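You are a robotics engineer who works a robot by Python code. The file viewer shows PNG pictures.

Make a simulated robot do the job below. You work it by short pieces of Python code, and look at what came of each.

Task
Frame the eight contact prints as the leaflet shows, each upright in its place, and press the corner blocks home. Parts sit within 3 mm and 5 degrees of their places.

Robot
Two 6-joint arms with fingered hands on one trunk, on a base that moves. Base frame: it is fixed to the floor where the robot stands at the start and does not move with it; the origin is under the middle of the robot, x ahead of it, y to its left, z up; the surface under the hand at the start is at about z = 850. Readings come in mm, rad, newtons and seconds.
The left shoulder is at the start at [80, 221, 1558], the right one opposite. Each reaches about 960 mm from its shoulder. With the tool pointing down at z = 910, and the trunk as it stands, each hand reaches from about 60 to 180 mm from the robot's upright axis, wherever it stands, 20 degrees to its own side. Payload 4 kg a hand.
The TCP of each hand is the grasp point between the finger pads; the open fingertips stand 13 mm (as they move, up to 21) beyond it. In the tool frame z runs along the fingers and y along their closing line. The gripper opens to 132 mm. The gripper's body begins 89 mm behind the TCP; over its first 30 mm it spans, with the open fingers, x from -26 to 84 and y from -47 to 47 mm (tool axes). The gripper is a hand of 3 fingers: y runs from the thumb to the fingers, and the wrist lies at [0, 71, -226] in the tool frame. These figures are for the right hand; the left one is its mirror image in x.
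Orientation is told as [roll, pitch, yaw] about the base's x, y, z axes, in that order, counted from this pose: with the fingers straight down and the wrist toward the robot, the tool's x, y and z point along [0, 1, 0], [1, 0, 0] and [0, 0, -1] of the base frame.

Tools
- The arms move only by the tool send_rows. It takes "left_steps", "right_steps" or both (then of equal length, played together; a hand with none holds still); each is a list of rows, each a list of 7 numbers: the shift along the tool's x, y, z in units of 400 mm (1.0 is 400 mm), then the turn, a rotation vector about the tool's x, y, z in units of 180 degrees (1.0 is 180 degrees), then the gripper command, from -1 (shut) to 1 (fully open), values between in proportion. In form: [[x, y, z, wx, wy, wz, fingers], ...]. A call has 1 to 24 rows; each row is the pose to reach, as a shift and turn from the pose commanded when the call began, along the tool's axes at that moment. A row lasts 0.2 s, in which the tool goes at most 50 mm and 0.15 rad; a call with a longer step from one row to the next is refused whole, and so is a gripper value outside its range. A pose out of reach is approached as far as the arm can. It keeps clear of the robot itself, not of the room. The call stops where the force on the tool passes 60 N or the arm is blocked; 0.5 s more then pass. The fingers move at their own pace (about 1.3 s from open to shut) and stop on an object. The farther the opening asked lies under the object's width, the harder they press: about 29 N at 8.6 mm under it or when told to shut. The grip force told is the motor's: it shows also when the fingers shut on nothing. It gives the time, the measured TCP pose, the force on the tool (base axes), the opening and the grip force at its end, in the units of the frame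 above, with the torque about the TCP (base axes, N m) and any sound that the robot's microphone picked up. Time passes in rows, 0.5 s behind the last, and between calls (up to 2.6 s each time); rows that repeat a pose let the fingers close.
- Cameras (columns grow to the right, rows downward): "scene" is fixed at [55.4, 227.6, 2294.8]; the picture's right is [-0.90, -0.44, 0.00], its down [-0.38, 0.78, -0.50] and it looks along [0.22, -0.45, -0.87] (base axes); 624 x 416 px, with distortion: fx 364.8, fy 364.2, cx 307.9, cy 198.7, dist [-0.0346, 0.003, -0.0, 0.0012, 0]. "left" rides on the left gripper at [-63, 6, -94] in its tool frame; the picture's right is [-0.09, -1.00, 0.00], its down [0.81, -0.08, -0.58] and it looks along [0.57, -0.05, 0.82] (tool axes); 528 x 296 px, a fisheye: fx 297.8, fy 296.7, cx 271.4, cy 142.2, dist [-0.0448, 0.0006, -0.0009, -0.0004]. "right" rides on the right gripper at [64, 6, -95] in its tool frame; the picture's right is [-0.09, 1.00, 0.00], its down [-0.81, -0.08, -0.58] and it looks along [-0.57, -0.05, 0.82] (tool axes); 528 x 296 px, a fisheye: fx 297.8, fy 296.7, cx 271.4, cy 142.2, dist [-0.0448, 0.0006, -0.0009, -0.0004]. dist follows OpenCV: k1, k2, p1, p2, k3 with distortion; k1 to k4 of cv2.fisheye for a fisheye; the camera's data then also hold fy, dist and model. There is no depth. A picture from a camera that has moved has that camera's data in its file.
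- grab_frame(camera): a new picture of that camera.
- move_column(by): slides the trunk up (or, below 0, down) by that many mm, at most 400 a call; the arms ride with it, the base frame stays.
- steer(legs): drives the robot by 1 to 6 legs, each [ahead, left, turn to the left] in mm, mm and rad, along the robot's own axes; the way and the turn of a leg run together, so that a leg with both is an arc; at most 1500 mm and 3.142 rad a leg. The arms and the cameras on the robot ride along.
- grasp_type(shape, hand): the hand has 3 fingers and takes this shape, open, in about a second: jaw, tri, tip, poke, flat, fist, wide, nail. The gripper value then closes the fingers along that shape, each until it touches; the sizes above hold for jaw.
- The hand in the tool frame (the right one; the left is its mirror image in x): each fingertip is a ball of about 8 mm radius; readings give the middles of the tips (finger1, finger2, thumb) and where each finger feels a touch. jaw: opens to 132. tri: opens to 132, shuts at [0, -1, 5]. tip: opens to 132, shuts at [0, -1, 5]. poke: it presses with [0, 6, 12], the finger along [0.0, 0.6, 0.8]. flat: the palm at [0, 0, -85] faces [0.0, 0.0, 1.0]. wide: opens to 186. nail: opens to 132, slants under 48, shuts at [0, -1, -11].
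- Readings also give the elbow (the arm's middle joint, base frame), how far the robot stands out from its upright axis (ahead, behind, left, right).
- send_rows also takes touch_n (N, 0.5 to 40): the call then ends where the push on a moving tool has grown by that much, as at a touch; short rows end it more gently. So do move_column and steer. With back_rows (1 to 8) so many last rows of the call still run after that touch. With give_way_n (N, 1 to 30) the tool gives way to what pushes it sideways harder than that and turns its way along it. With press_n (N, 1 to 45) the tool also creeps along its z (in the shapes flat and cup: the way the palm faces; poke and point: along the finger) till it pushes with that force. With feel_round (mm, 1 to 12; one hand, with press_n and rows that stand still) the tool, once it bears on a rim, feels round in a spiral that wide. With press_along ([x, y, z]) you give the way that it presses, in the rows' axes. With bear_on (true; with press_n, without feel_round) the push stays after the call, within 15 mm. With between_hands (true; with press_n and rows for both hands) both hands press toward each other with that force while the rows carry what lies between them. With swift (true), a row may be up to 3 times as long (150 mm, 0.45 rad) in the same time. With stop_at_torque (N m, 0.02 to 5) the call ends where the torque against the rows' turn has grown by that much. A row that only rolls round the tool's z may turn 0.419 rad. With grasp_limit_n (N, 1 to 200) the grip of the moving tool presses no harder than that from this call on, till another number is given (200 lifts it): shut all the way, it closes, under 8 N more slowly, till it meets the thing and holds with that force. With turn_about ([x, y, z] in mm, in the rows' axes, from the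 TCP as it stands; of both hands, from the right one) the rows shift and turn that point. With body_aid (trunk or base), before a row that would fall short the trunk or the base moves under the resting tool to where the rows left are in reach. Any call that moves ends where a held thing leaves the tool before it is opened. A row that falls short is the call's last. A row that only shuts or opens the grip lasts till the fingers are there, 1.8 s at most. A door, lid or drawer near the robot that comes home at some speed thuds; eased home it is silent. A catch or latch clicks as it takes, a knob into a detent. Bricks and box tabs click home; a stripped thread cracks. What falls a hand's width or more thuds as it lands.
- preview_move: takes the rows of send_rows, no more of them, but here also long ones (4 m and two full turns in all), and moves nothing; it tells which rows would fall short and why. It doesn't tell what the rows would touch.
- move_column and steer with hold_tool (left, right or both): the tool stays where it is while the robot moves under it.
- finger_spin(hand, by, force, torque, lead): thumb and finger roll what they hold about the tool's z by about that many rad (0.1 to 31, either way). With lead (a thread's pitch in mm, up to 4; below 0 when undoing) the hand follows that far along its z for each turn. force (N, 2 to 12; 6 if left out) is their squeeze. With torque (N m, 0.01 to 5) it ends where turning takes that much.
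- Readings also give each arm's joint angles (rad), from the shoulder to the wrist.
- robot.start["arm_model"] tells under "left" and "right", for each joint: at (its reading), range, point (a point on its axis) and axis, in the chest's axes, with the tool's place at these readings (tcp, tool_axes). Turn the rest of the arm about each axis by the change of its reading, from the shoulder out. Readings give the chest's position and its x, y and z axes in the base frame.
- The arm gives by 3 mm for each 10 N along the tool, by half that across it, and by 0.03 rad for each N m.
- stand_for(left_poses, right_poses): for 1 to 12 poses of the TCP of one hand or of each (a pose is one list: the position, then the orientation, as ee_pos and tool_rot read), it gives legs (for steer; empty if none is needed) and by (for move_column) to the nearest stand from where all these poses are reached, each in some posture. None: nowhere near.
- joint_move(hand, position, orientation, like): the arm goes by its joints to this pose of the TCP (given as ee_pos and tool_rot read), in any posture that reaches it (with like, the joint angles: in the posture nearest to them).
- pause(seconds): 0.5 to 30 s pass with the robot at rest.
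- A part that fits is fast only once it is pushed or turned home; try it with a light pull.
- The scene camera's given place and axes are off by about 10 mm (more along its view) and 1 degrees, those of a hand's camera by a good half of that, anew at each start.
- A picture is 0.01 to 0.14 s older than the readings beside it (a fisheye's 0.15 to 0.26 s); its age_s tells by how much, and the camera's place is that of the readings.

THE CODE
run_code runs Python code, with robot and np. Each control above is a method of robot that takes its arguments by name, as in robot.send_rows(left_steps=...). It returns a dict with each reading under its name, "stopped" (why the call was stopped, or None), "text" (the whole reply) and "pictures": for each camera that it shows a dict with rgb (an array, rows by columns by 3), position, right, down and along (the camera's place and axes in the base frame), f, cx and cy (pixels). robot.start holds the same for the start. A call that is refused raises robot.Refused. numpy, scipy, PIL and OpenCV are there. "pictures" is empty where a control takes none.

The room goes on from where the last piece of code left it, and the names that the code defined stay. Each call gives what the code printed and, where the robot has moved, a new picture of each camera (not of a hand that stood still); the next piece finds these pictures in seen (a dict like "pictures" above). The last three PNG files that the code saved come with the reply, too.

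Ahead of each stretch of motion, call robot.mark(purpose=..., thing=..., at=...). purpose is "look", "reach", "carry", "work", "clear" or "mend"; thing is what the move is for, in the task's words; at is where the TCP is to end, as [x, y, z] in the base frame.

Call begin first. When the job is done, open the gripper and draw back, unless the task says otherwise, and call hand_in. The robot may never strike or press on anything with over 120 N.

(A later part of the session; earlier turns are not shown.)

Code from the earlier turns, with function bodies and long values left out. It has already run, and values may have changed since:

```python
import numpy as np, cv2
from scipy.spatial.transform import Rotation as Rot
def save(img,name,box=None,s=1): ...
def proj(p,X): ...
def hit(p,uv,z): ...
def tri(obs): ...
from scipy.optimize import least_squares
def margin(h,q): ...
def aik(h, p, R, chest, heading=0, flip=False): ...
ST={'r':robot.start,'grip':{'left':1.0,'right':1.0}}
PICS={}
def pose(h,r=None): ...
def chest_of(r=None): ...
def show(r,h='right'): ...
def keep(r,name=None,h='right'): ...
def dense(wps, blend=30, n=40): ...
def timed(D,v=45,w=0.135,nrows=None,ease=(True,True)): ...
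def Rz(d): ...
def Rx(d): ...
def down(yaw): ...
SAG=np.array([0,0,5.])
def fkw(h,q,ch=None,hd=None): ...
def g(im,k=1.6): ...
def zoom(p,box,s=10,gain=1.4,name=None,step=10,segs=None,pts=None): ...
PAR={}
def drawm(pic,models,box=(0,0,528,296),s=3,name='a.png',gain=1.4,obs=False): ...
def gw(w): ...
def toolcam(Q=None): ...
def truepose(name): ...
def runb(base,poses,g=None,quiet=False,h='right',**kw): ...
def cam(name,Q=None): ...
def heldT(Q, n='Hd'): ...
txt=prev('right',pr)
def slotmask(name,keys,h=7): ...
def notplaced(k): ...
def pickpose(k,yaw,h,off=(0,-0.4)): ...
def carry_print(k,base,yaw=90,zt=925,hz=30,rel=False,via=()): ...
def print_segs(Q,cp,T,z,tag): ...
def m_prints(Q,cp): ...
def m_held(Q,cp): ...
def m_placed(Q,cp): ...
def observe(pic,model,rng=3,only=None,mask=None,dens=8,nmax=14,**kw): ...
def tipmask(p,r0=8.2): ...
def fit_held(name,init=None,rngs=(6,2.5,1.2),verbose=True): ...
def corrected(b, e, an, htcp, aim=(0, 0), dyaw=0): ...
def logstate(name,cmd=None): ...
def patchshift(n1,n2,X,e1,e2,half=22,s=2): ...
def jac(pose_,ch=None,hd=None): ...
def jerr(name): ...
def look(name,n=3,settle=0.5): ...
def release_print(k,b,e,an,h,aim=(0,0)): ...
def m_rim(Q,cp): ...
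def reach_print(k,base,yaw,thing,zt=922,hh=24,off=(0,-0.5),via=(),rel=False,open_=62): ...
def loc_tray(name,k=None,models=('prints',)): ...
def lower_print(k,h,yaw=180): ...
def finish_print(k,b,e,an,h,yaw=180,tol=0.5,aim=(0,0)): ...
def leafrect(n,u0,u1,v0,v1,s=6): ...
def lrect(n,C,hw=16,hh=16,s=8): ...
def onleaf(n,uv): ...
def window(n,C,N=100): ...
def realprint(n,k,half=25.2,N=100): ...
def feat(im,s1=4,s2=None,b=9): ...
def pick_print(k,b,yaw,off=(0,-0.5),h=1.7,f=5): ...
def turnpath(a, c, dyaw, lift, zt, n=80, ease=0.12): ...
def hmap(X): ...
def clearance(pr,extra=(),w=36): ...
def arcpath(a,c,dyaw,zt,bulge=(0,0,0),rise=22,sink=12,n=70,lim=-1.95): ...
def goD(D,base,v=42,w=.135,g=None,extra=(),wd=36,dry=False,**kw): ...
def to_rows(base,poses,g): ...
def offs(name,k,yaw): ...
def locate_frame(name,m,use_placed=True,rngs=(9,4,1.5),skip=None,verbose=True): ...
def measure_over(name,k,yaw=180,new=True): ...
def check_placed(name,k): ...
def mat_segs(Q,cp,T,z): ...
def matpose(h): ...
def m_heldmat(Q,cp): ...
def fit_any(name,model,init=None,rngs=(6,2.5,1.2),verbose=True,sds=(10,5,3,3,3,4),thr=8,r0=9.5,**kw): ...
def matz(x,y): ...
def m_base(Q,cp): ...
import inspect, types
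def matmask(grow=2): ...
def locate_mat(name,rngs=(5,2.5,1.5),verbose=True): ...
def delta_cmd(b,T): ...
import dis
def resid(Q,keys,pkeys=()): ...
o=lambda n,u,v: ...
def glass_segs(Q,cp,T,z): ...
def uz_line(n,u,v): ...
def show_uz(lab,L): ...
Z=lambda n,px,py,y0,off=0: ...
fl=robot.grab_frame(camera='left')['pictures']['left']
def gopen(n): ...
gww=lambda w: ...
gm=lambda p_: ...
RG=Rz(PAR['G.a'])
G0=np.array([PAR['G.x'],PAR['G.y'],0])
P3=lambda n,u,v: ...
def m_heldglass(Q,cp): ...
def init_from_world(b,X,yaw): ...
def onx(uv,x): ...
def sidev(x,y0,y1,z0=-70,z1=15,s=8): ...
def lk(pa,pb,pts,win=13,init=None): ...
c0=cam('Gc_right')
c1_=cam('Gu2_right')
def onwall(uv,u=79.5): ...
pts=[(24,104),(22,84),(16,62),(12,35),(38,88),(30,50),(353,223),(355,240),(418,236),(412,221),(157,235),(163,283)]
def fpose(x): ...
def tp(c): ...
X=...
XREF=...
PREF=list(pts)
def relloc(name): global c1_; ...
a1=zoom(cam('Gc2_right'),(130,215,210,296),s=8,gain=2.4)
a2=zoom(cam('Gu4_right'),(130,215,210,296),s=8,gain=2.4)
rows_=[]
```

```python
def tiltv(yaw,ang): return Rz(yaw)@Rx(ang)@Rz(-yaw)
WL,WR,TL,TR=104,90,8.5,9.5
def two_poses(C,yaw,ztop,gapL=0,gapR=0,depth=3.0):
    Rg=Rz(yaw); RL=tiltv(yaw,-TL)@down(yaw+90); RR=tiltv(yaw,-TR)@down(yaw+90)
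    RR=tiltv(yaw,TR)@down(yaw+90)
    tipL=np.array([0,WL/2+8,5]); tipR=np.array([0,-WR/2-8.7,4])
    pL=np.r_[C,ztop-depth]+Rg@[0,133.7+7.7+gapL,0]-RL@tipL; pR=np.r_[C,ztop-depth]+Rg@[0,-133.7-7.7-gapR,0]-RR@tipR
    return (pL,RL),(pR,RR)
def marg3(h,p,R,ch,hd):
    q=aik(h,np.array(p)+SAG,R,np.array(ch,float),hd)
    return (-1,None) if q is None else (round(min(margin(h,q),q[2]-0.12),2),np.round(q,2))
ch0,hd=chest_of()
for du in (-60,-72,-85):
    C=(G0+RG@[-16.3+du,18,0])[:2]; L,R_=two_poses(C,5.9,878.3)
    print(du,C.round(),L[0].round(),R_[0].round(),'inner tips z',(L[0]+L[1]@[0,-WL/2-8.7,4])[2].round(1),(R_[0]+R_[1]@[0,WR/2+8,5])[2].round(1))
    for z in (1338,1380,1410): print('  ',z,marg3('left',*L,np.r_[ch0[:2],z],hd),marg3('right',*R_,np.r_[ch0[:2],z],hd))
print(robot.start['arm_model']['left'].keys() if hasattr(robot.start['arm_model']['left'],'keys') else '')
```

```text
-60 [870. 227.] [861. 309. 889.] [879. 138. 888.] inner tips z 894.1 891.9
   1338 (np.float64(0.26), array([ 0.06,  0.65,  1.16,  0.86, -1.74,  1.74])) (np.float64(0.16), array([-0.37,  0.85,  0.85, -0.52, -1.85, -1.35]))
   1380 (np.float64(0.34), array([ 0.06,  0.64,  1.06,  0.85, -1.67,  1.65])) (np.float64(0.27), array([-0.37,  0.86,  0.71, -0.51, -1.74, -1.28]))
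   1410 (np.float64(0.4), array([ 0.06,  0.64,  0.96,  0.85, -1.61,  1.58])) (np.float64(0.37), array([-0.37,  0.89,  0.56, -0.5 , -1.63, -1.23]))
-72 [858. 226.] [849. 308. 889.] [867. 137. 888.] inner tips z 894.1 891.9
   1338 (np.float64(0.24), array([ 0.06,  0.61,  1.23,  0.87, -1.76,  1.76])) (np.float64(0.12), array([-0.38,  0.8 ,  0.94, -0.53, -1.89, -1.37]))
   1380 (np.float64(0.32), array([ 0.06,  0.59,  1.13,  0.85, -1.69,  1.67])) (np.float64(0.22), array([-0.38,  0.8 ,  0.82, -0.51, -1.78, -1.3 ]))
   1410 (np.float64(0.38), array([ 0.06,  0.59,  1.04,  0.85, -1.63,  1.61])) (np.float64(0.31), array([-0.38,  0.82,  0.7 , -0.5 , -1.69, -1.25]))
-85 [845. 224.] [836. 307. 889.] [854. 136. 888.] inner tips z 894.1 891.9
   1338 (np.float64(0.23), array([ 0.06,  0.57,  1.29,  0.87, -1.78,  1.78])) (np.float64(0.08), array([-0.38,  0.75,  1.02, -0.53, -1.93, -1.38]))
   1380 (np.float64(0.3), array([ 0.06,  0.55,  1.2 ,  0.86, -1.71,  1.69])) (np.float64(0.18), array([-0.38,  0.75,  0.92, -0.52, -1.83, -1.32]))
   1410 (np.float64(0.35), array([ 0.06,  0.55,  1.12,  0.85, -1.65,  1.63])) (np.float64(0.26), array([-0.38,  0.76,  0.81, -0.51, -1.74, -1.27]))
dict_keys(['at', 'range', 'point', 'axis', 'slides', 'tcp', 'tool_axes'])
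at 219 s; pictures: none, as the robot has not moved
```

```python
a=ST['cmd']; dl=RG@[-60,17,0]
robot.mark(purpose='work',thing='glass',at=[float(v) for v in a[0]+dl])
r=runb(a,[(a[0]+dl*s,a[1]) for s in (.15,.4,.65,.88,1)],touch_n=5)
if not r['stopped']:
    a=(a[0]+dl,a[1]); ST['cmd']=a; dn=(a[0]+[0,0,-3.5],a[1])
    r=runb(a,[dn,dn],g=[ST['grip']['right'],gww(158)],grasp_limit_n=200); ST['cmd']=dn
look('Gs'); fit_any('Gs','heldglass',init=[-0.3,-1,-3,0.1,2.5,-89.7],rngs=(7,3,1.5),sds=(3,5,4,1,1,4))
for k in ('tx','ty','tz','rx','ry','rz'): PAR['Gs_right.'+k]=PAR['Gh_right.'+k]
b=truepose('Gs_right'); o_,Rm=heldT(PAR); print(b[0]+b[1]@o_,np.degrees(Rot.from_matrix(b[1]@Rm).as_euler('xyz')))
drawm('Gs_tool',['heldglass'],name='a.png',gain=1.8,obs=False)
```

```text
t 222.0 stop: stopped in row 4 (right hand): the force on the tool changed by as much as was asked; the commanded pose now lies on the row's line, as far along as the tool got | pos [887.1, 223.3, 883.8] rpy [   0.1   -3.4 -174.3] F [2.9, 2.2, 8.4] T [-0.01, 0.41, 0.03] w 124.0 gf 10.4
    right_touch: [[11.5, 69.9, 13.5], [-10.7, 70.4, 13.1], [-0.1, -58.1, 5.5]]
    right joints allow a turn about the tool's z of: [0.873, -0.175]
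    stopped in row 4 (right hand): the force on the tool changed by as much as was asked; the commanded pose now lies on the row's line, as far along as the tool got
cost 0.1 G/heldglass:2,0.04
Hd.x=-0.30(3.00) Hd.y=1.17(2.72) Hd.z=-4.01(3.49) Hd.p=0.09(0.98) Hd.q=2.41(0.99) Hd.a=-89.57(1.10)
[884.3  223.05 889.78] [0.03 0.93 5.59]
at 223 s; pictures: scene, right, a.png
```

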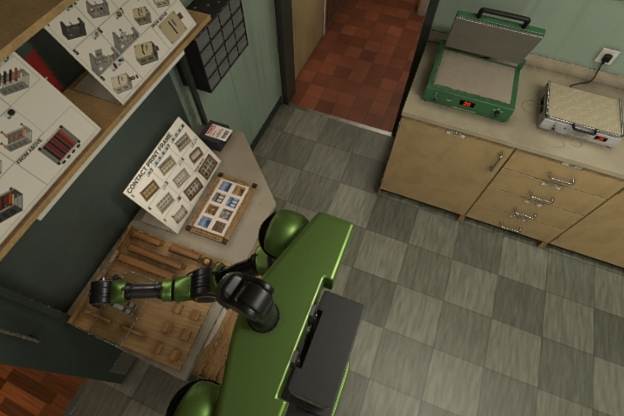

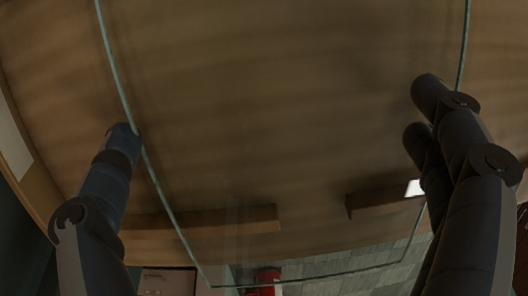

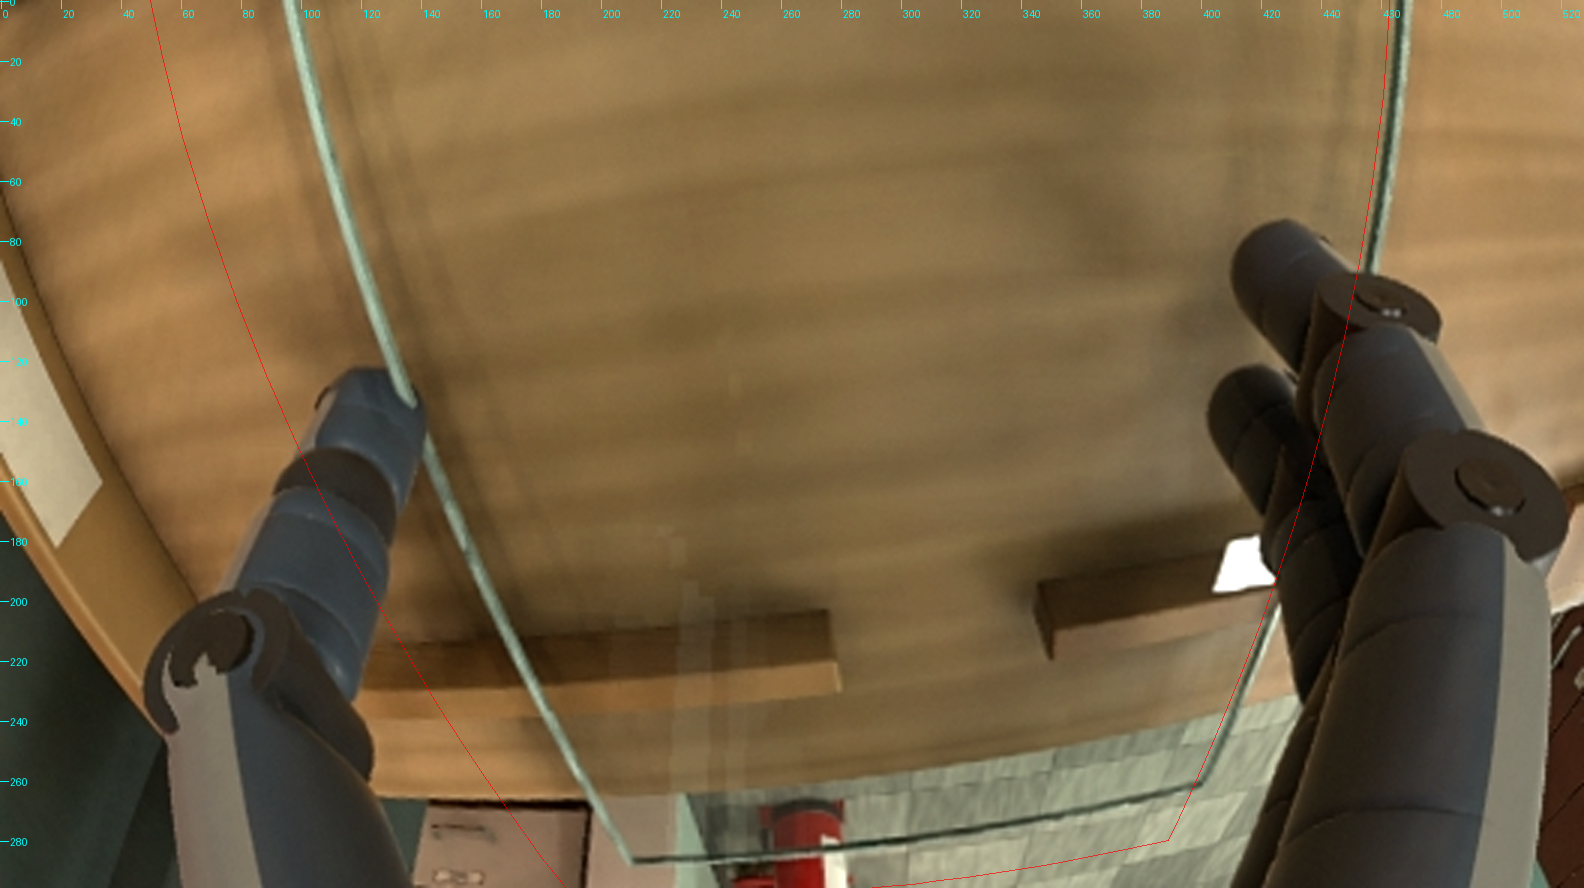

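```python
fit_any('Gs','heldglass',init=[2,15,7.5,0.1,3.2,-89.7],rngs=(10,5,2.5,1.5),sds=(6,5,4,1,1,4))
b=truepose('Gs_right'); o_,Rm=heldT(PAR); Xg=b[0]+b[1]@o_; print(Xg,RG.T@(Xg-G0),np.degrees(Rot.from_matrix(b[1]@Rm).as_euler('xyz')))
c=cam('Gs_right')
for nm,uv in (('bat near',(836,662)),('mat bat',(1055,628))): print(nm,RG.T@(hit(c,np.array(uv)/3-1/3,875.8)-G0))
print(ST['r']['right_fingertips'],ST['r']['right_mean force'],ST['r']['right_gripper_width'])
drawm('Gs_tool',['heldglass'],name='a.png',gain=1.8,obs=False)
```

```text
cost 23.5 G/heldglass:75,0.35
Hd.x=-0.11(0.34) Hd.y=14.52(0.10) Hd.z=8.40(0.07) Hd.p=0.44(0.07) Hd.q=3.28(0.09) Hd.a=-89.73(0.04)
[870.35 221.37 878.16] [-76.23  12.29 878.16] [0.38 0.07 5.75]
bat near [-59.74  74.65 875.8 ]
mat bat [-100.33   73.53  875.8 ]
[[12.3, 66.1, 6.0], [-11.7, 65.9, 6.1], [0.1, -67.2, 5.9]] [2.21, 1.04, 8.76] 122.8
at 223 s; pictures: a.png
```

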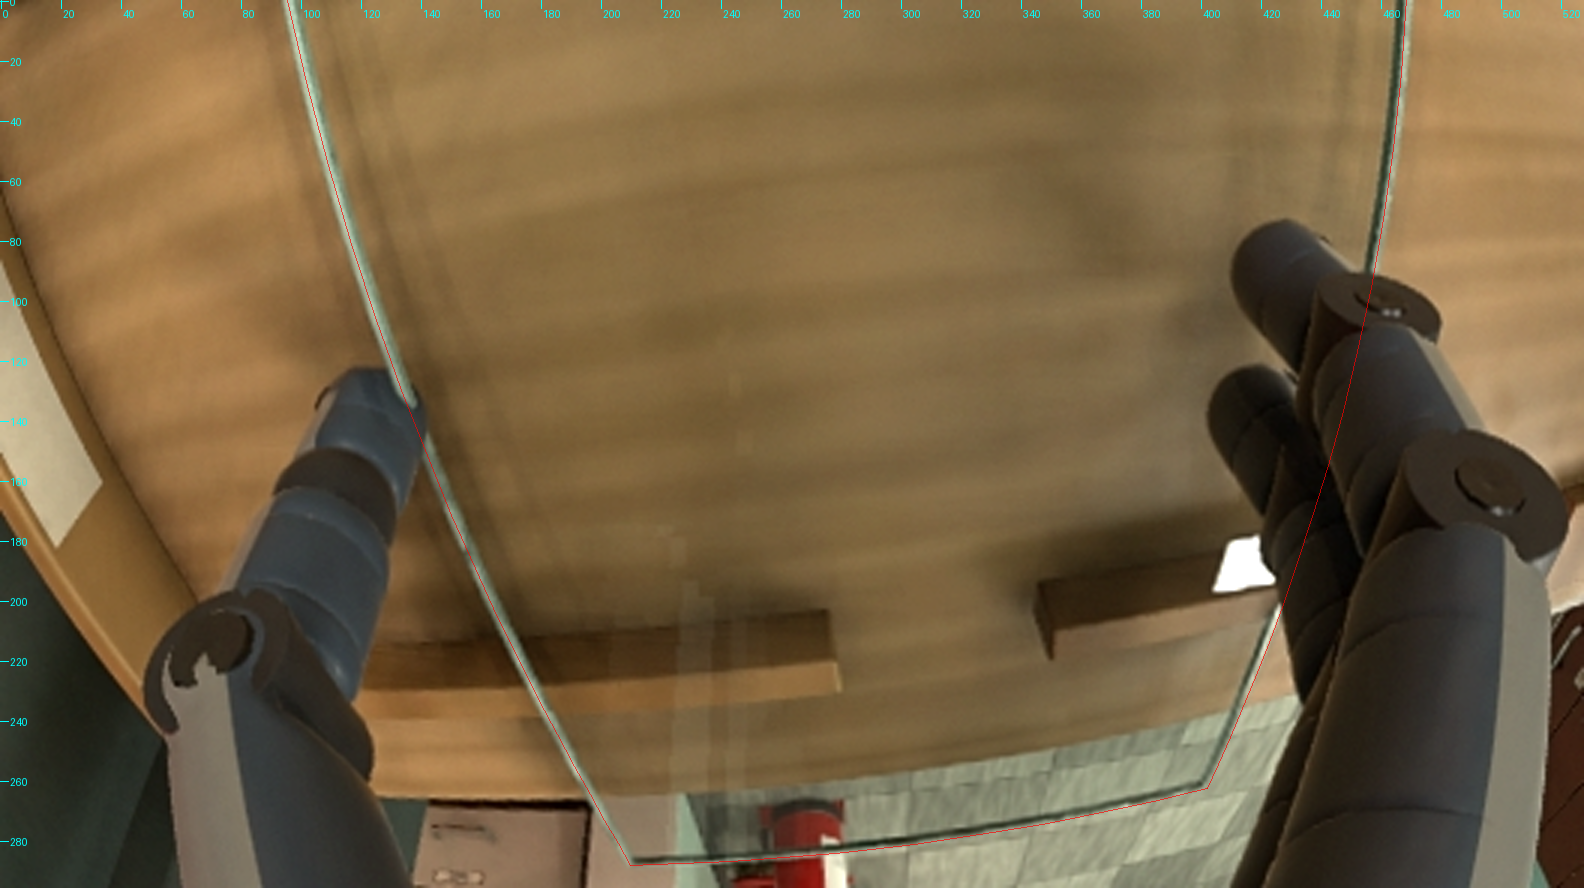

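```python
W=lambda px,py:(cam('W2_right'),np.array([px/8-.44+80,py/8-.44]))
H=lambda px,py:(cam('H1_right'),np.array([(px-720)/8-.44+70,py/8-.44]))
for nm,a_,b_ in (('ten outer end',(497,850),(1155,172)),('ten lip end',(588,1020),(1218,445)),('ten outer root',(415,878),(1035,205)),('ten lip root',(515,1053),(1105,475)),('bot outer',(518,812),(1200,143)),('bot lip',(615,980),(1267,408)),('up lip',(535,1180),(1090,660)),('up outer',(378,925),(970,235)),('up lip bottom',(560,1125),(1135,600)),('top outer',(358,955),(935,290)),('groove a',(550,880),(1222,250)),('groove b',(575,915),(1237,303))):
    X_,res=tri([W(*a_),H(*b_)]); print(nm,X_.round(1),(RG.T@(X_-G0)).round(1),np.round(res,1).ravel())
```

```text
ten outer end [761.6  23.4 868.9] [-204.8 -173.4  868.9] [-0.2  0.   0.3  0. ]
ten lip end [760.3  43.5 868.4] [-204.1 -153.2  868.4] [-0.1  0.   0.1  0. ]
ten outer root [772.6  24.5 867.4] [-193.8 -173.5  867.4] [-0.1  0.   0.1 -0. ]
ten lip root [768.5  44.1 870.7] [-195.8 -153.6  870.7] [-0.1  0.   0.2  0. ]
bot outer [761.8  23.  861.6] [-204.6 -173.8  861.6] [ 0. -0. -0. -0.]
bot lip [759.3  43.2 861.8] [-205.  -153.5  861.8] [-0. -0.  0.  0.]
up lip [770.   56.  875.6] [-193.1 -141.9  875.6] [-0.1  0.   0.1  0. ]
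up outer [771.5  23.8 878.2] [-194.9 -174.   878.2] [-0.  0.  0. -0.]
up lip bottom [769.9  55.  867.3] [-193.3 -142.8  867.3] [-0.3  0.   0.5  0. ]
top outer [778.   27.9 874.2] [-188.1 -170.6  874.2] [ 0.1 -0.  -0.2  0. ]
groove a [761.6  31.1 861.3] [-204.1 -165.8  861.3] [ 0.3 -0.  -0.4 -0.1]
groove b [760.3  35.  862.2] [-205.  -161.7  862.2] [-0.  0.  0.  0.]
at 223 s; pictures: none, as the robot has not moved
```

```python
a=(ST['cmd'][0]+0.76*dl,ST['cmd'][1]); d2=RG@[0,8,0]
robot.mark(purpose='work',thing='glass',at=[float(v) for v in a[0]+d2])
r=runb(a,[(a[0]+d2*s,a[1]) for s in (.5,1)]); a=(a[0]+d2,a[1])
up=(a[0]+[0,0,30],a[1])
robot.mark(purpose='clear',thing='glass',at=[float(v) for v in up[0]])
r=runb(a,[(a[0]+[0,0,8],a[1]),(a[0]+[0,0,19],a[1]),up],g=[ST['grip']['right'],gww(134),gww(140)],grasp_limit_n=200); ST['cmd']=up
look('Gt'); fit_any('Gt','heldglass',init=[0,15,34,0.3,2.8,-89.7],rngs=(12,5,2.5,1.5),sds=(6,5,4,1,1,4))
for k in ('tx','ty','tz','rx','ry','rz'): PAR['Gt_right.'+k]=PAR['Gh_right.'+k]
b=truepose('Gt_right'); o_,Rm=heldT(PAR); Xg=b[0]+b[1]@o_; print(Xg,RG.T@(Xg-G0),np.degrees(Rot.from_matrix(b[1]@Rm).as_euler('xyz')))
print(ST['r']['right_ee_pos'],up[0],ST['r']['right_gripper_width'])
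drawm('Gt_tool',['heldglass'],name='a.png',gain=1.8,obs=False)
```

```text
t 223.5 stop: None | pos [885.4, 229.3, 880.1] rpy [   0.1   -3.4 -174.2] F [1.1, 0.2, 2.3] T [0.01, 0.2, 0.03] w 132.8 gf 0.0
    right_touch: [[12.7, 79.3, 9.8], [-11.3, 79.6, 9.7], -]
    right joints allow a turn about the tool's z of: [0.873, -0.175]
t 224.7 stop: None | pos [886.9, 230.6, 909.0] rpy [   0.1   -3.  -174.4] F [-0.2, -0.9, 0.0] T [-0.01, -0.01, 0.0] w 139.3 gf 0.0
    right joints allow a turn about the tool's z of: [1.047, -0.175]
cost 12.4 G/heldglass:72,0.15
Hd.x=0.41(0.30) Hd.y=23.49(0.09) Hd.z=33.57(0.09) Hd.p=0.42(0.07) Hd.q=2.72(0.11) Hd.a=-88.45(0.04)
[859.2  227.19 878.02] [-86.72  19.23 878.02] [ 0.19 -0.04  4.35]
[886.9, 230.6, 909.1] [883.49 234.85 914.3 ] 140.1
at 225 s; pictures: scene, right, a.png
```

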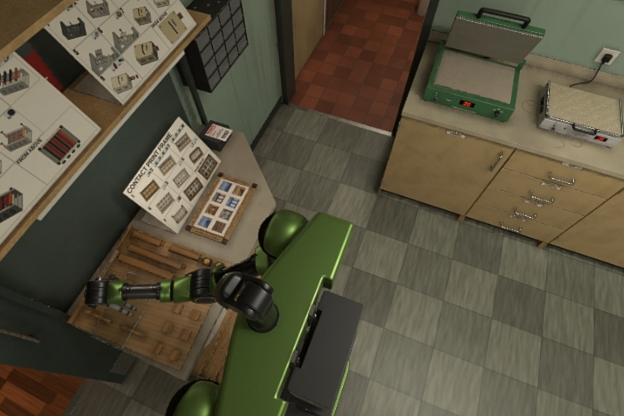

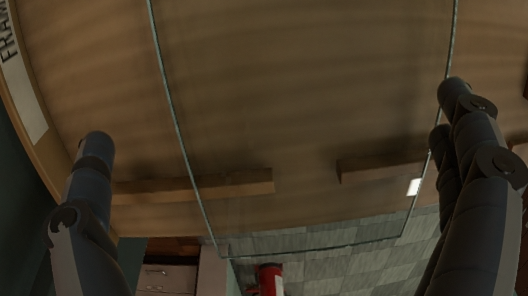

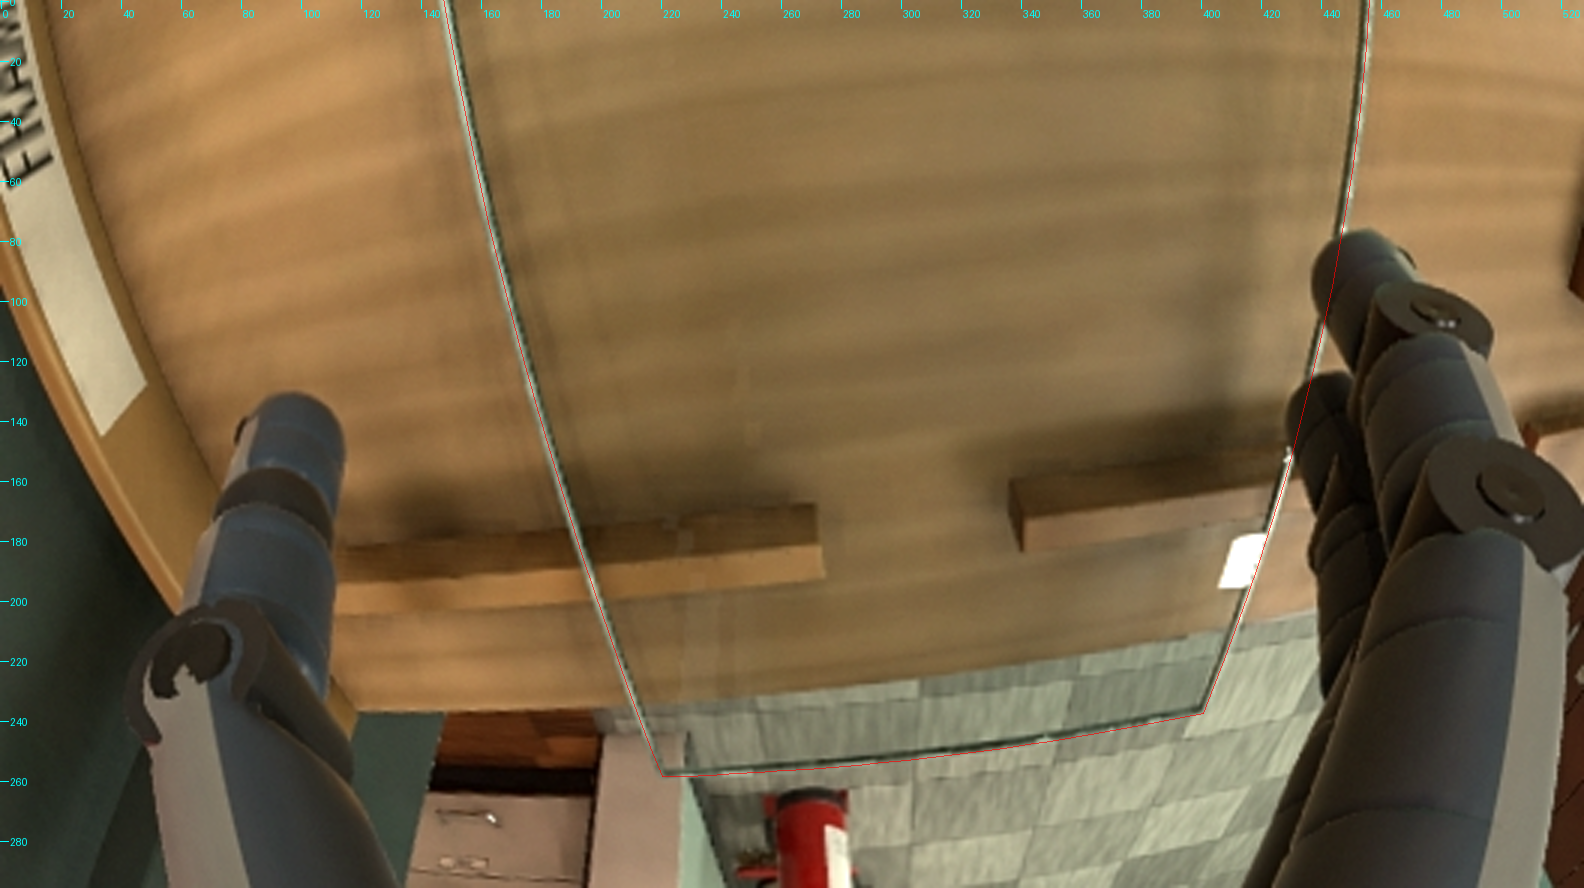

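```python
GC=Xg[:2].copy(); GY=4.4
def run2(bL,PL,bR,PR,gL=None,gR=None,quiet=False,**kw):
    n=len(PL); gL=np.array(np.broadcast_to(ST['grip']['left'] if gL is None else gL,(n,)),float); gR=np.array(np.broadcast_to(ST['grip']['right'] if gR is None else gR,(n,)),float)
    for ii in np.array_split(np.arange(n),int(np.ceil(n/24))):
        r=robot.send_rows(left_steps=to_rows(bL,[PL[i] for i in ii],gL[ii]),right_steps=to_rows(bR,[PR[i] for i in ii],gR[ii]),**kw); keep(r)
        bL,bR=PL[ii[-1]],PR[ii[-1]]; ST['grip']['left']=float(gL[ii[-1]]); ST['grip']['right']=float(gR[ii[-1]])
        if r['stopped']: break
    ST['cmdL'],ST['cmd']=bL,bR
    if not quiet: show(r,'left'); show(r,'right')
    return r
print(ST['grip'])
Lh,Rh=two_poses(GC,GY,878.1+22,gapL=5,gapR=5)
Rh=(Rh[0]+[2.5,1.5,1.5],Rh[1]); Lh=(Lh[0]+[0,0,2],Lh[1])
UPZ=45
def paths2(L0,R0):
    DL=dense([L0,(np.array([560,640,985.]),Rot.from_rotvec(Rot.from_matrix(Lh[1]@L0[1].T).as_rotvec()*0.5).as_matrix()@L0[1]),(Lh[0]+[-30,45,55],Lh[1]),Lh],120)
    DR=dense([R0,(Rh[0]+[0,15,32],Rot.from_rotvec(Rot.from_matrix(Rh[1]@R0[1].T).as_rotvec()*0.8).as_matrix()@R0[1]),Rh],30)
    n=max(len(timed(DL,v=44,w=.13)),len(timed(DR,v=44,w=.13)))
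    return timed(DL,v=44,w=.13,nrows=n),timed(DR,v=44,w=.13,nrows=n)
L0=pose('left'); L0=(L0[0]+[0,0,UPZ],L0[1]); R0=(ST['cmd'][0]+[0,0,UPZ],ST['cmd'][1])
PL,PR=paths2(L0,R0); ch=ch0+[0,0,UPZ]
for l,r_ in zip(PL,PR): print(l[0].round(),marg3('left',*l,ch,hd)[0],r_[0].round(),marg3('right',*r_,ch,hd)[0],np.linalg.norm(l[0]-r_[0]).round())
```

```text
{'left': 1.0, 'right': 0.5053763440860215}
[397. 811. 886.] 0.07 [883. 232. 959.] 0.36 759.0
[417. 789. 898.] -0.03 [882. 228. 958.] 0.43 731.0
[445. 760. 915.] -0.16 [881. 221. 957.] 0.52 695.0
[472. 731. 932.] -0.27 [880. 215. 956.] 0.6 659.0
[500. 703. 948.] -0.37 [879. 209. 954.] 0.63 623.0
[528. 673. 961.] -0.44 [878. 202. 953.] 0.59 586.0
[557. 642. 971.] -0.47 [877. 196. 952.] 0.55 549.0
[587. 611. 977.] -0.47 [876. 190. 951.] 0.51 512.0
[616. 580. 980.] -0.44 [875. 183. 950.] 0.47 474.0
[646. 549. 979.] -0.38 [874. 177. 948.] 0.42 437.0
[675. 517. 978.] -0.32 [873. 171. 947.] 0.38 400.0
[705. 486. 976.] -0.25 [872. 165. 945.] 0.34 363.0
[734. 454. 974.] -0.17 [871. 159. 943.] 0.29 327.0
[763. 423. 971.] -0.09 [870. 153. 939.] 0.26 292.0
[792. 391. 966.] -0.0 [869. 147. 935.] 0.22 258.0
[820. 359. 956.] 0.09 [869. 142. 927.] 0.19 224.0
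[839. 335. 938.] 0.18 [869. 138. 919.] 0.18 200.0
[848. 321. 921.] 0.24 [869. 136. 914.] 0.17 186.0
[852. 315. 913.] 0.27 [869. 135. 911.] 0.17 181.0
at 225 s; pictures: none, as the robot has not moved
```

```python
def fkL(q,ch,hd):
    o=fkw('left',q,ch,hd); return o
qa=aik('left',L0[0],L0[1],ch,hd); Lm=(Lh[0]+[-5,25,45],Lh[1]); qb=aik('left',Lm[0],Lm[1],ch,hd); print(np.round(qa,2),np.round(qb,2))
o=fkw('left',qa,ch,hd); print(o[0],L0[0])
def pathsJ():
    DJ=[]
    for s in np.linspace(0,1,60):
        q=qa+(qb-qa)*s; q[1]+=0.10*np.sin(np.pi*s); p,R=fkw('left',q,ch,hd)[:2]; DJ.append((p,R))
    DL=DJ[:-3]+dense([DJ[-3],Lm,Lh],25)
    DR=dense([R0,(Rh[0]+[0,15,32],Rot.from_rotvec(Rot.from_matrix(Rh[1]@R0[1].T).as_rotvec()*0.8).as_matrix()@R0[1]),Rh],30)
    n=max(len(timed(DL,v=44,w=.13)),len(timed(DR,v=44,w=.13)))
    return timed(DL,v=44,w=.13,nrows=n),timed(DR,v=44,w=.13,nrows=n)
PL,PR=pathsJ()
for l,r_ in zip(PL,PR): print(l[0].round(),marg3('left',*l,ch,hd)[0],r_[0].round(),marg3('right',*r_,ch,hd)[0],np.linalg.norm(l[0]-r_[0]).round())
```

```text
[ 1.25  0.07  1.84  0.   -1.87  0.  ] [ 0.12  0.64  1.23  0.88 -1.84  1.73]
[386.27 821.09 873.12] [385.5 822.  879.1]
[403. 825. 877.] 0.14 [883. 233. 959.] 0.36 767.0
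[433. 831. 885.] 0.15 [882. 229. 958.] 0.42 755.0
[475. 835. 896.] 0.15 [882. 223. 957.] 0.49 737.0
[517. 834. 907.] 0.15 [881. 218. 956.] 0.56 717.0
[559. 828. 917.] 0.15 [880. 213. 955.] 0.63 695.0
[599. 817. 926.] 0.15 [879. 207. 954.] 0.62 671.0
[638. 800. 934.] 0.15 [878. 202. 953.] 0.59 645.0
[676. 779. 941.] 0.15 [877. 196. 952.] 0.55 617.0
[710. 754. 946.] 0.15 [876. 191. 951.] 0.52 587.0
[741. 724. 950.] 0.15 [875. 186. 950.] 0.48 555.0
[769. 691. 952.] 0.16 [874. 180. 949.] 0.45 522.0
[793. 655. 954.] 0.16 [873. 175. 948.] 0.41 487.0
[813. 617. 954.] 0.16 [872. 170. 947.] 0.37 451.0
[829. 577. 954.] 0.16 [872. 165. 945.] 0.33 415.0
[841. 535. 953.] 0.16 [871. 159. 943.] 0.3 377.0
[849. 493. 952.] 0.16 [870. 154. 940.] 0.27 339.0
[853. 450. 952.] 0.16 [869. 150. 937.] 0.24 301.0
[853. 407. 952.] 0.16 [869. 145. 932.] 0.21 263.0
[850. 364. 953.] 0.16 [869. 141. 925.] 0.19 225.0
[849. 332. 943.] 0.19 [869. 138. 918.] 0.18 196.0
[851. 320. 922.] 0.24 [869. 136. 913.] 0.17 185.0
[852. 315. 913.] 0.27 [869. 135. 911.] 0.17 181.0
at 225 s; pictures: none, as the robot has not moved
```

```python
print('wall foot',hit(PICS['M_scene'],np.array([122,382.]),0),hit(PICS['M_scene'],np.array([84,378.]),0),'cabinet',hit(PICS['M_scene'],np.array([380,192.]),0),hit(PICS['M_scene'],np.array([545,246.]),0))
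assert hit(PICS['M_scene'],np.array([122,382.]),0)[0]>960
robot.mark(purpose='reach',thing='glass',at=[float(v) for v in Rh[0]])
r=robot.move_column(by=UPZ); keep(r); show(r)
r=robot.grasp_type(shape='jaw',hand='right'); keep(r); ST['grip']['right']=1.0
ch,hd=chest_of(); L0=pose('left'); R0=(ST['cmd'][0]+[0,0,UPZ],ST['cmd'][1])
qa=aik('left',L0[0]+SAG,L0[1],ch,hd); qb=aik('left',Lm[0]+SAG,Lm[1],ch,hd)
PL,PR=pathsJ(); print(len(PL),PL[0][0],L0[0])
txt=robot.preview_move(left_steps=to_rows(L0,PL,1.0),right_steps=to_rows(R0,PR,1.0))['text']; print(txt[:600])
assert txt.startswith('every')
r=run2(L0,PL,R0,PR,gL=gw(WL),gR=gw(WR))
look('Gv'); print(ST['r']['left_fingertips'],ST['r']['right_fingertips'])
fl=robot.grab_frame(camera='left')['pictures']['left']; PICS['Gv_left']=fl
save(g(PICS['Gv_right']['rgb'],1.6),'a.png',s=3); save(g(fl['rgb'],1.6),'b.png',s=3)
```

```text
wall foot [1057.59  597.02    0.  ] [1269.77  681.07    0.  ] cabinet [  176.6  -1234.61     0.  ] [ -991.43 -1323.16     0.  ]
t 226.5 stop: None | pos [886.4, 230.3, 953.7] rpy [   0.1   -3.  -174.4] F [0.2, -0.8, -0.9] T [-0.03, 0.0, 0.03] w 140.0 gf 0.0
Traceback (most recent call last):
  File "code146", line 7, in <module>
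    ch,hd=chest_of(); L0=pose('left'); R0=(ST['cmd'][0]+[0,0,UPZ],ST['cmd'][1])
                         ~~~~^^^^^^^^
ValueError: setting an array element with a sequence. The requested array has an inhomogeneous shape after 2 dimensions. The detected shape was (2, 3) + inhomogeneous part.
at 227 s; pictures: scene, right, left
```

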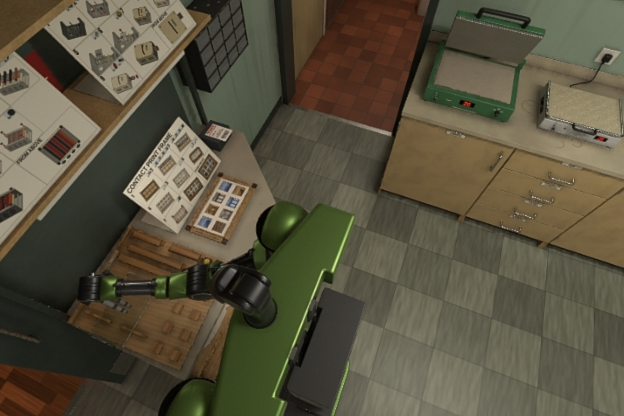

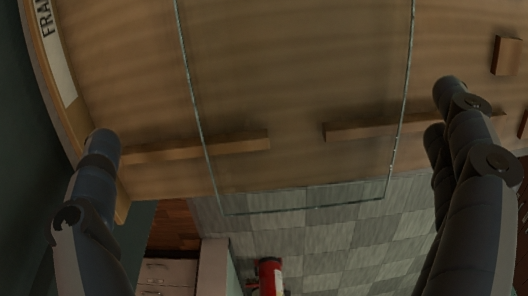

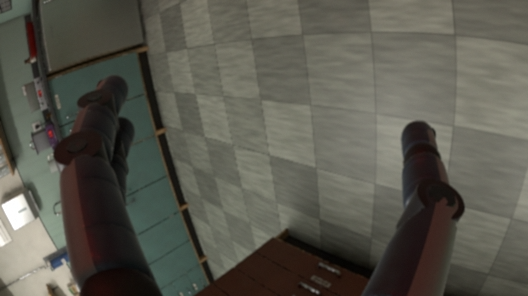

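```python
import builtins
def gl_used(fn):
    out=set()
    def rec(co):
        for i in dis.get_instructions(co):
            if i.opname in('LOAD_GLOBAL','STORE_GLOBAL'): out.add(i.argval)
        for c_ in co.co_consts:
            if hasattr(c_,'co_code'): rec(c_)
    rec(fn.__code__); return out
U={}
for n_,v_ in list(globals().items()):
    if isinstance(v_,types.FunctionType) and v_.__globals__ is globals():
        for k_ in gl_used(v_):
            if k_ in globals() and not isinstance(globals()[k_],(types.FunctionType,types.ModuleType,type)): U.setdefault(k_,[]).append(n_)
for k_,v_ in U.items(): print(k_,type(globals()[k_]).__name__,v_[:6])
```

```text
R0 tuple ['toolR', 'rpy_of', 'down', 'pathsJ']
_M dict ['fk', 'ik', 'margin', 'aik', 'shoulder']
ST dict ['pose', 'chest_of', 'keep', 'run', 'prev', 'runb']
PICS dict ['keep', 'snap', 'snapavg', 'cam', 'observe', 'solve']
robot Robot ['run', 'prev', 'fakecam', 'snap', 'snapavg', 'toolcam']
CAM_R ndarray ['fakecam', '_cam_old', '_cam1']
CAM_T ndarray ['fakecam', 'lookpose', '_cam_old', '_cam1']
Lu ndarray ['lf', 'leafrect']
Le ndarray ['lf', 'leafrect', 'hmap']
Lbl ndarray ['lf']
P dict ['simview']
SAG ndarray ['qof', 'fkw', 'marg2', 'marg3']
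PRI dict ['addp', 'solve']
PAR dict ['addp', 'usepic', 'observe', 'solve', 'drawm', 'toolcam']
OBS dict ['observe', 'resid', 'solve', 'drawm', 'resid_seg']
MODELS dict ['observe', 'resid', 'drawm', 'resid_seg']
cam0 dict ['resid', 'solve']
RAYC dict ['resid', 'solve']
PN dict ['m_prints']
CAM_TM ndarray ['toolcam']
CAM_RM ndarray ['toolcam']
CAMMIX float ['_cam_old', '_cam1']
SLOT dict ['slotpos', 'm_placed', 'slotmask', 'notplaced', 'offs']
PLACED dict ['m_placed', 'addplaced', 'notplaced', 'locate_frame']
JI list ['logstate']
LOG list ['logstate']
Lb2 ndarray ['leafrect', 'hmap']
Lu2 ndarray ['lrect']
Le2 ndarray ['lrect']
cen ndarray ['onleaf']
nn_ ndarray ['onleaf']
FRAME_TOP int ['hmap']
BLOCKS_LEFT bool ['hmap']
MOFF ndarray ['matpose']
AL float ['matpose']
RG ndarray ['uz_line', 'onwall']
G0 ndarray ['uz_line', 'onwall']
tc_ dict ['onx']
tl dict ['sidev']
c0 dict ['onwall']
c1_ dict ['fpose', 'relloc']
PREF list ['relloc']
XREF ndarray ['relloc']
WL int ['two_poses']
TR float ['two_poses']
WR int ['two_poses']
TL float ['two_poses']
Lh tuple ['paths2', 'pathsJ']
Rh tuple ['paths2', 'pathsJ']
qb ndarray ['pathsJ']
hd float64 ['pathsJ']
ch ndarray ['pathsJ']
Lm tuple ['pathsJ']
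qa ndarray ['pathsJ']
at 227 s; pictures: none, as the robot has not moved
```

```python
R0=np.array([[0,1,0],[1,0,0],[0,0,-1.]])
print(np.abs(pose('right')[1]-ST['cmd'][1]).max(),np.abs(two_poses(GC,GY,900.1,5,5)[0][1]-Lh[1]).max())
assert np.abs(pose('right')[1]-ST['cmd'][1]).max()<0.02
ch,hd=chest_of(); LS=pose('left'); RS=(ST['cmd'][0]+[0,0,UPZ],ST['cmd'][1])
qa=aik('left',LS[0]+SAG,LS[1],ch,hd); qb=aik('left',Lm[0]+SAG,Lm[1],ch,hd)
DJ=[]
for s in np.linspace(0,1,60):
    q=qa+(qb-qa)*s; q[1]+=0.10*np.sin(np.pi*s); DJ.append(tuple(fkw('left',q,ch,hd)[:2]))
DL=DJ[:-3]+dense([DJ[-3],Lm,Lh],25)
DR=dense([RS,(Rh[0]+[0,15,32],Rot.from_rotvec(Rot.from_matrix(Rh[1]@RS[1].T).as_rotvec()*0.8).as_matrix()@RS[1]),Rh],30)
n=max(len(timed(DL,v=44,w=.13)),len(timed(DR,v=44,w=.13))); PL,PR=timed(DL,v=44,w=.13,nrows=n),timed(DR,v=44,w=.13,nrows=n)
print(n,PL[0][0],LS[0])
txt=robot.preview_move(left_steps=to_rows(LS,PL,1.0),right_steps=to_rows(RS,PR,1.0))['text']; print(txt[:600])
assert txt.startswith('every')
r=run2(LS,PL,RS,PR,gL=gw(WL),gR=gw(WR))
look('Gv'); print(ST['r']['left_fingertips'],ST['r']['right_fingertips'])
fl=robot.grab_frame(camera='left')['pictures']['left']; PICS['Gv_left']=fl
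save(g(PICS['Gv_right']['rgb'],1.6),'a.png',s=3); save(g(fl['rgb'],1.6),'b.png',s=3)
```

```text
0.004125718465297239 0.0
22 [402.3  826.09 881.99] [385.3 822.8 878.7]
every row is in reach
left fingertips at the last pose, as now bent (base frame): [[858.0, 386.0, 899.0], [834.0, 385.0, 899.0], [858.0, 239.0, 922.0]]
right fingertips at the last pose, as now bent (base frame): [[853.0, 204.0, 914.0], [877.0, 205.0, 914.0], [876.0, 58.0, 889.0]]
t 232.4 stop: None | pos [853.5, 312.6, 914.2] rpy [-0.1  8.7 94.4] F [-0.3, -0.2, -0.5] T [-0.02, -0.01, 0.02] w 105.9 gf 0.1
    left joints allow a turn about the tool's z of: [0.524, -1.222]
    right joints allow a turn about the tool's z of: [0.698, -1.745]
t 232.4 stop: None | pos [870.9, 131.6, 906.9] rpy [-0.1 -9.5 94.3] F [0.6, -0.4, -0.1] T [-0.01, 0.01, 0.02] w 91.3 gf 0.0
    left joints allow a turn about the tool's z of: [0.524, -1.222]
    right joints allow a turn about the tool's z of: [0.698, -1.745]
[[-12.2, 61.0, 6.8], [11.6, 59.4, 5.6], [-0.1, -61.2, 3.2]] [[11.6, 53.6, 4.9], [-11.9, 53.6, 6.2], [-0.4, -54.2, 3.8]]
at 233 s; pictures: scene, right, left, a.png, b.png
```

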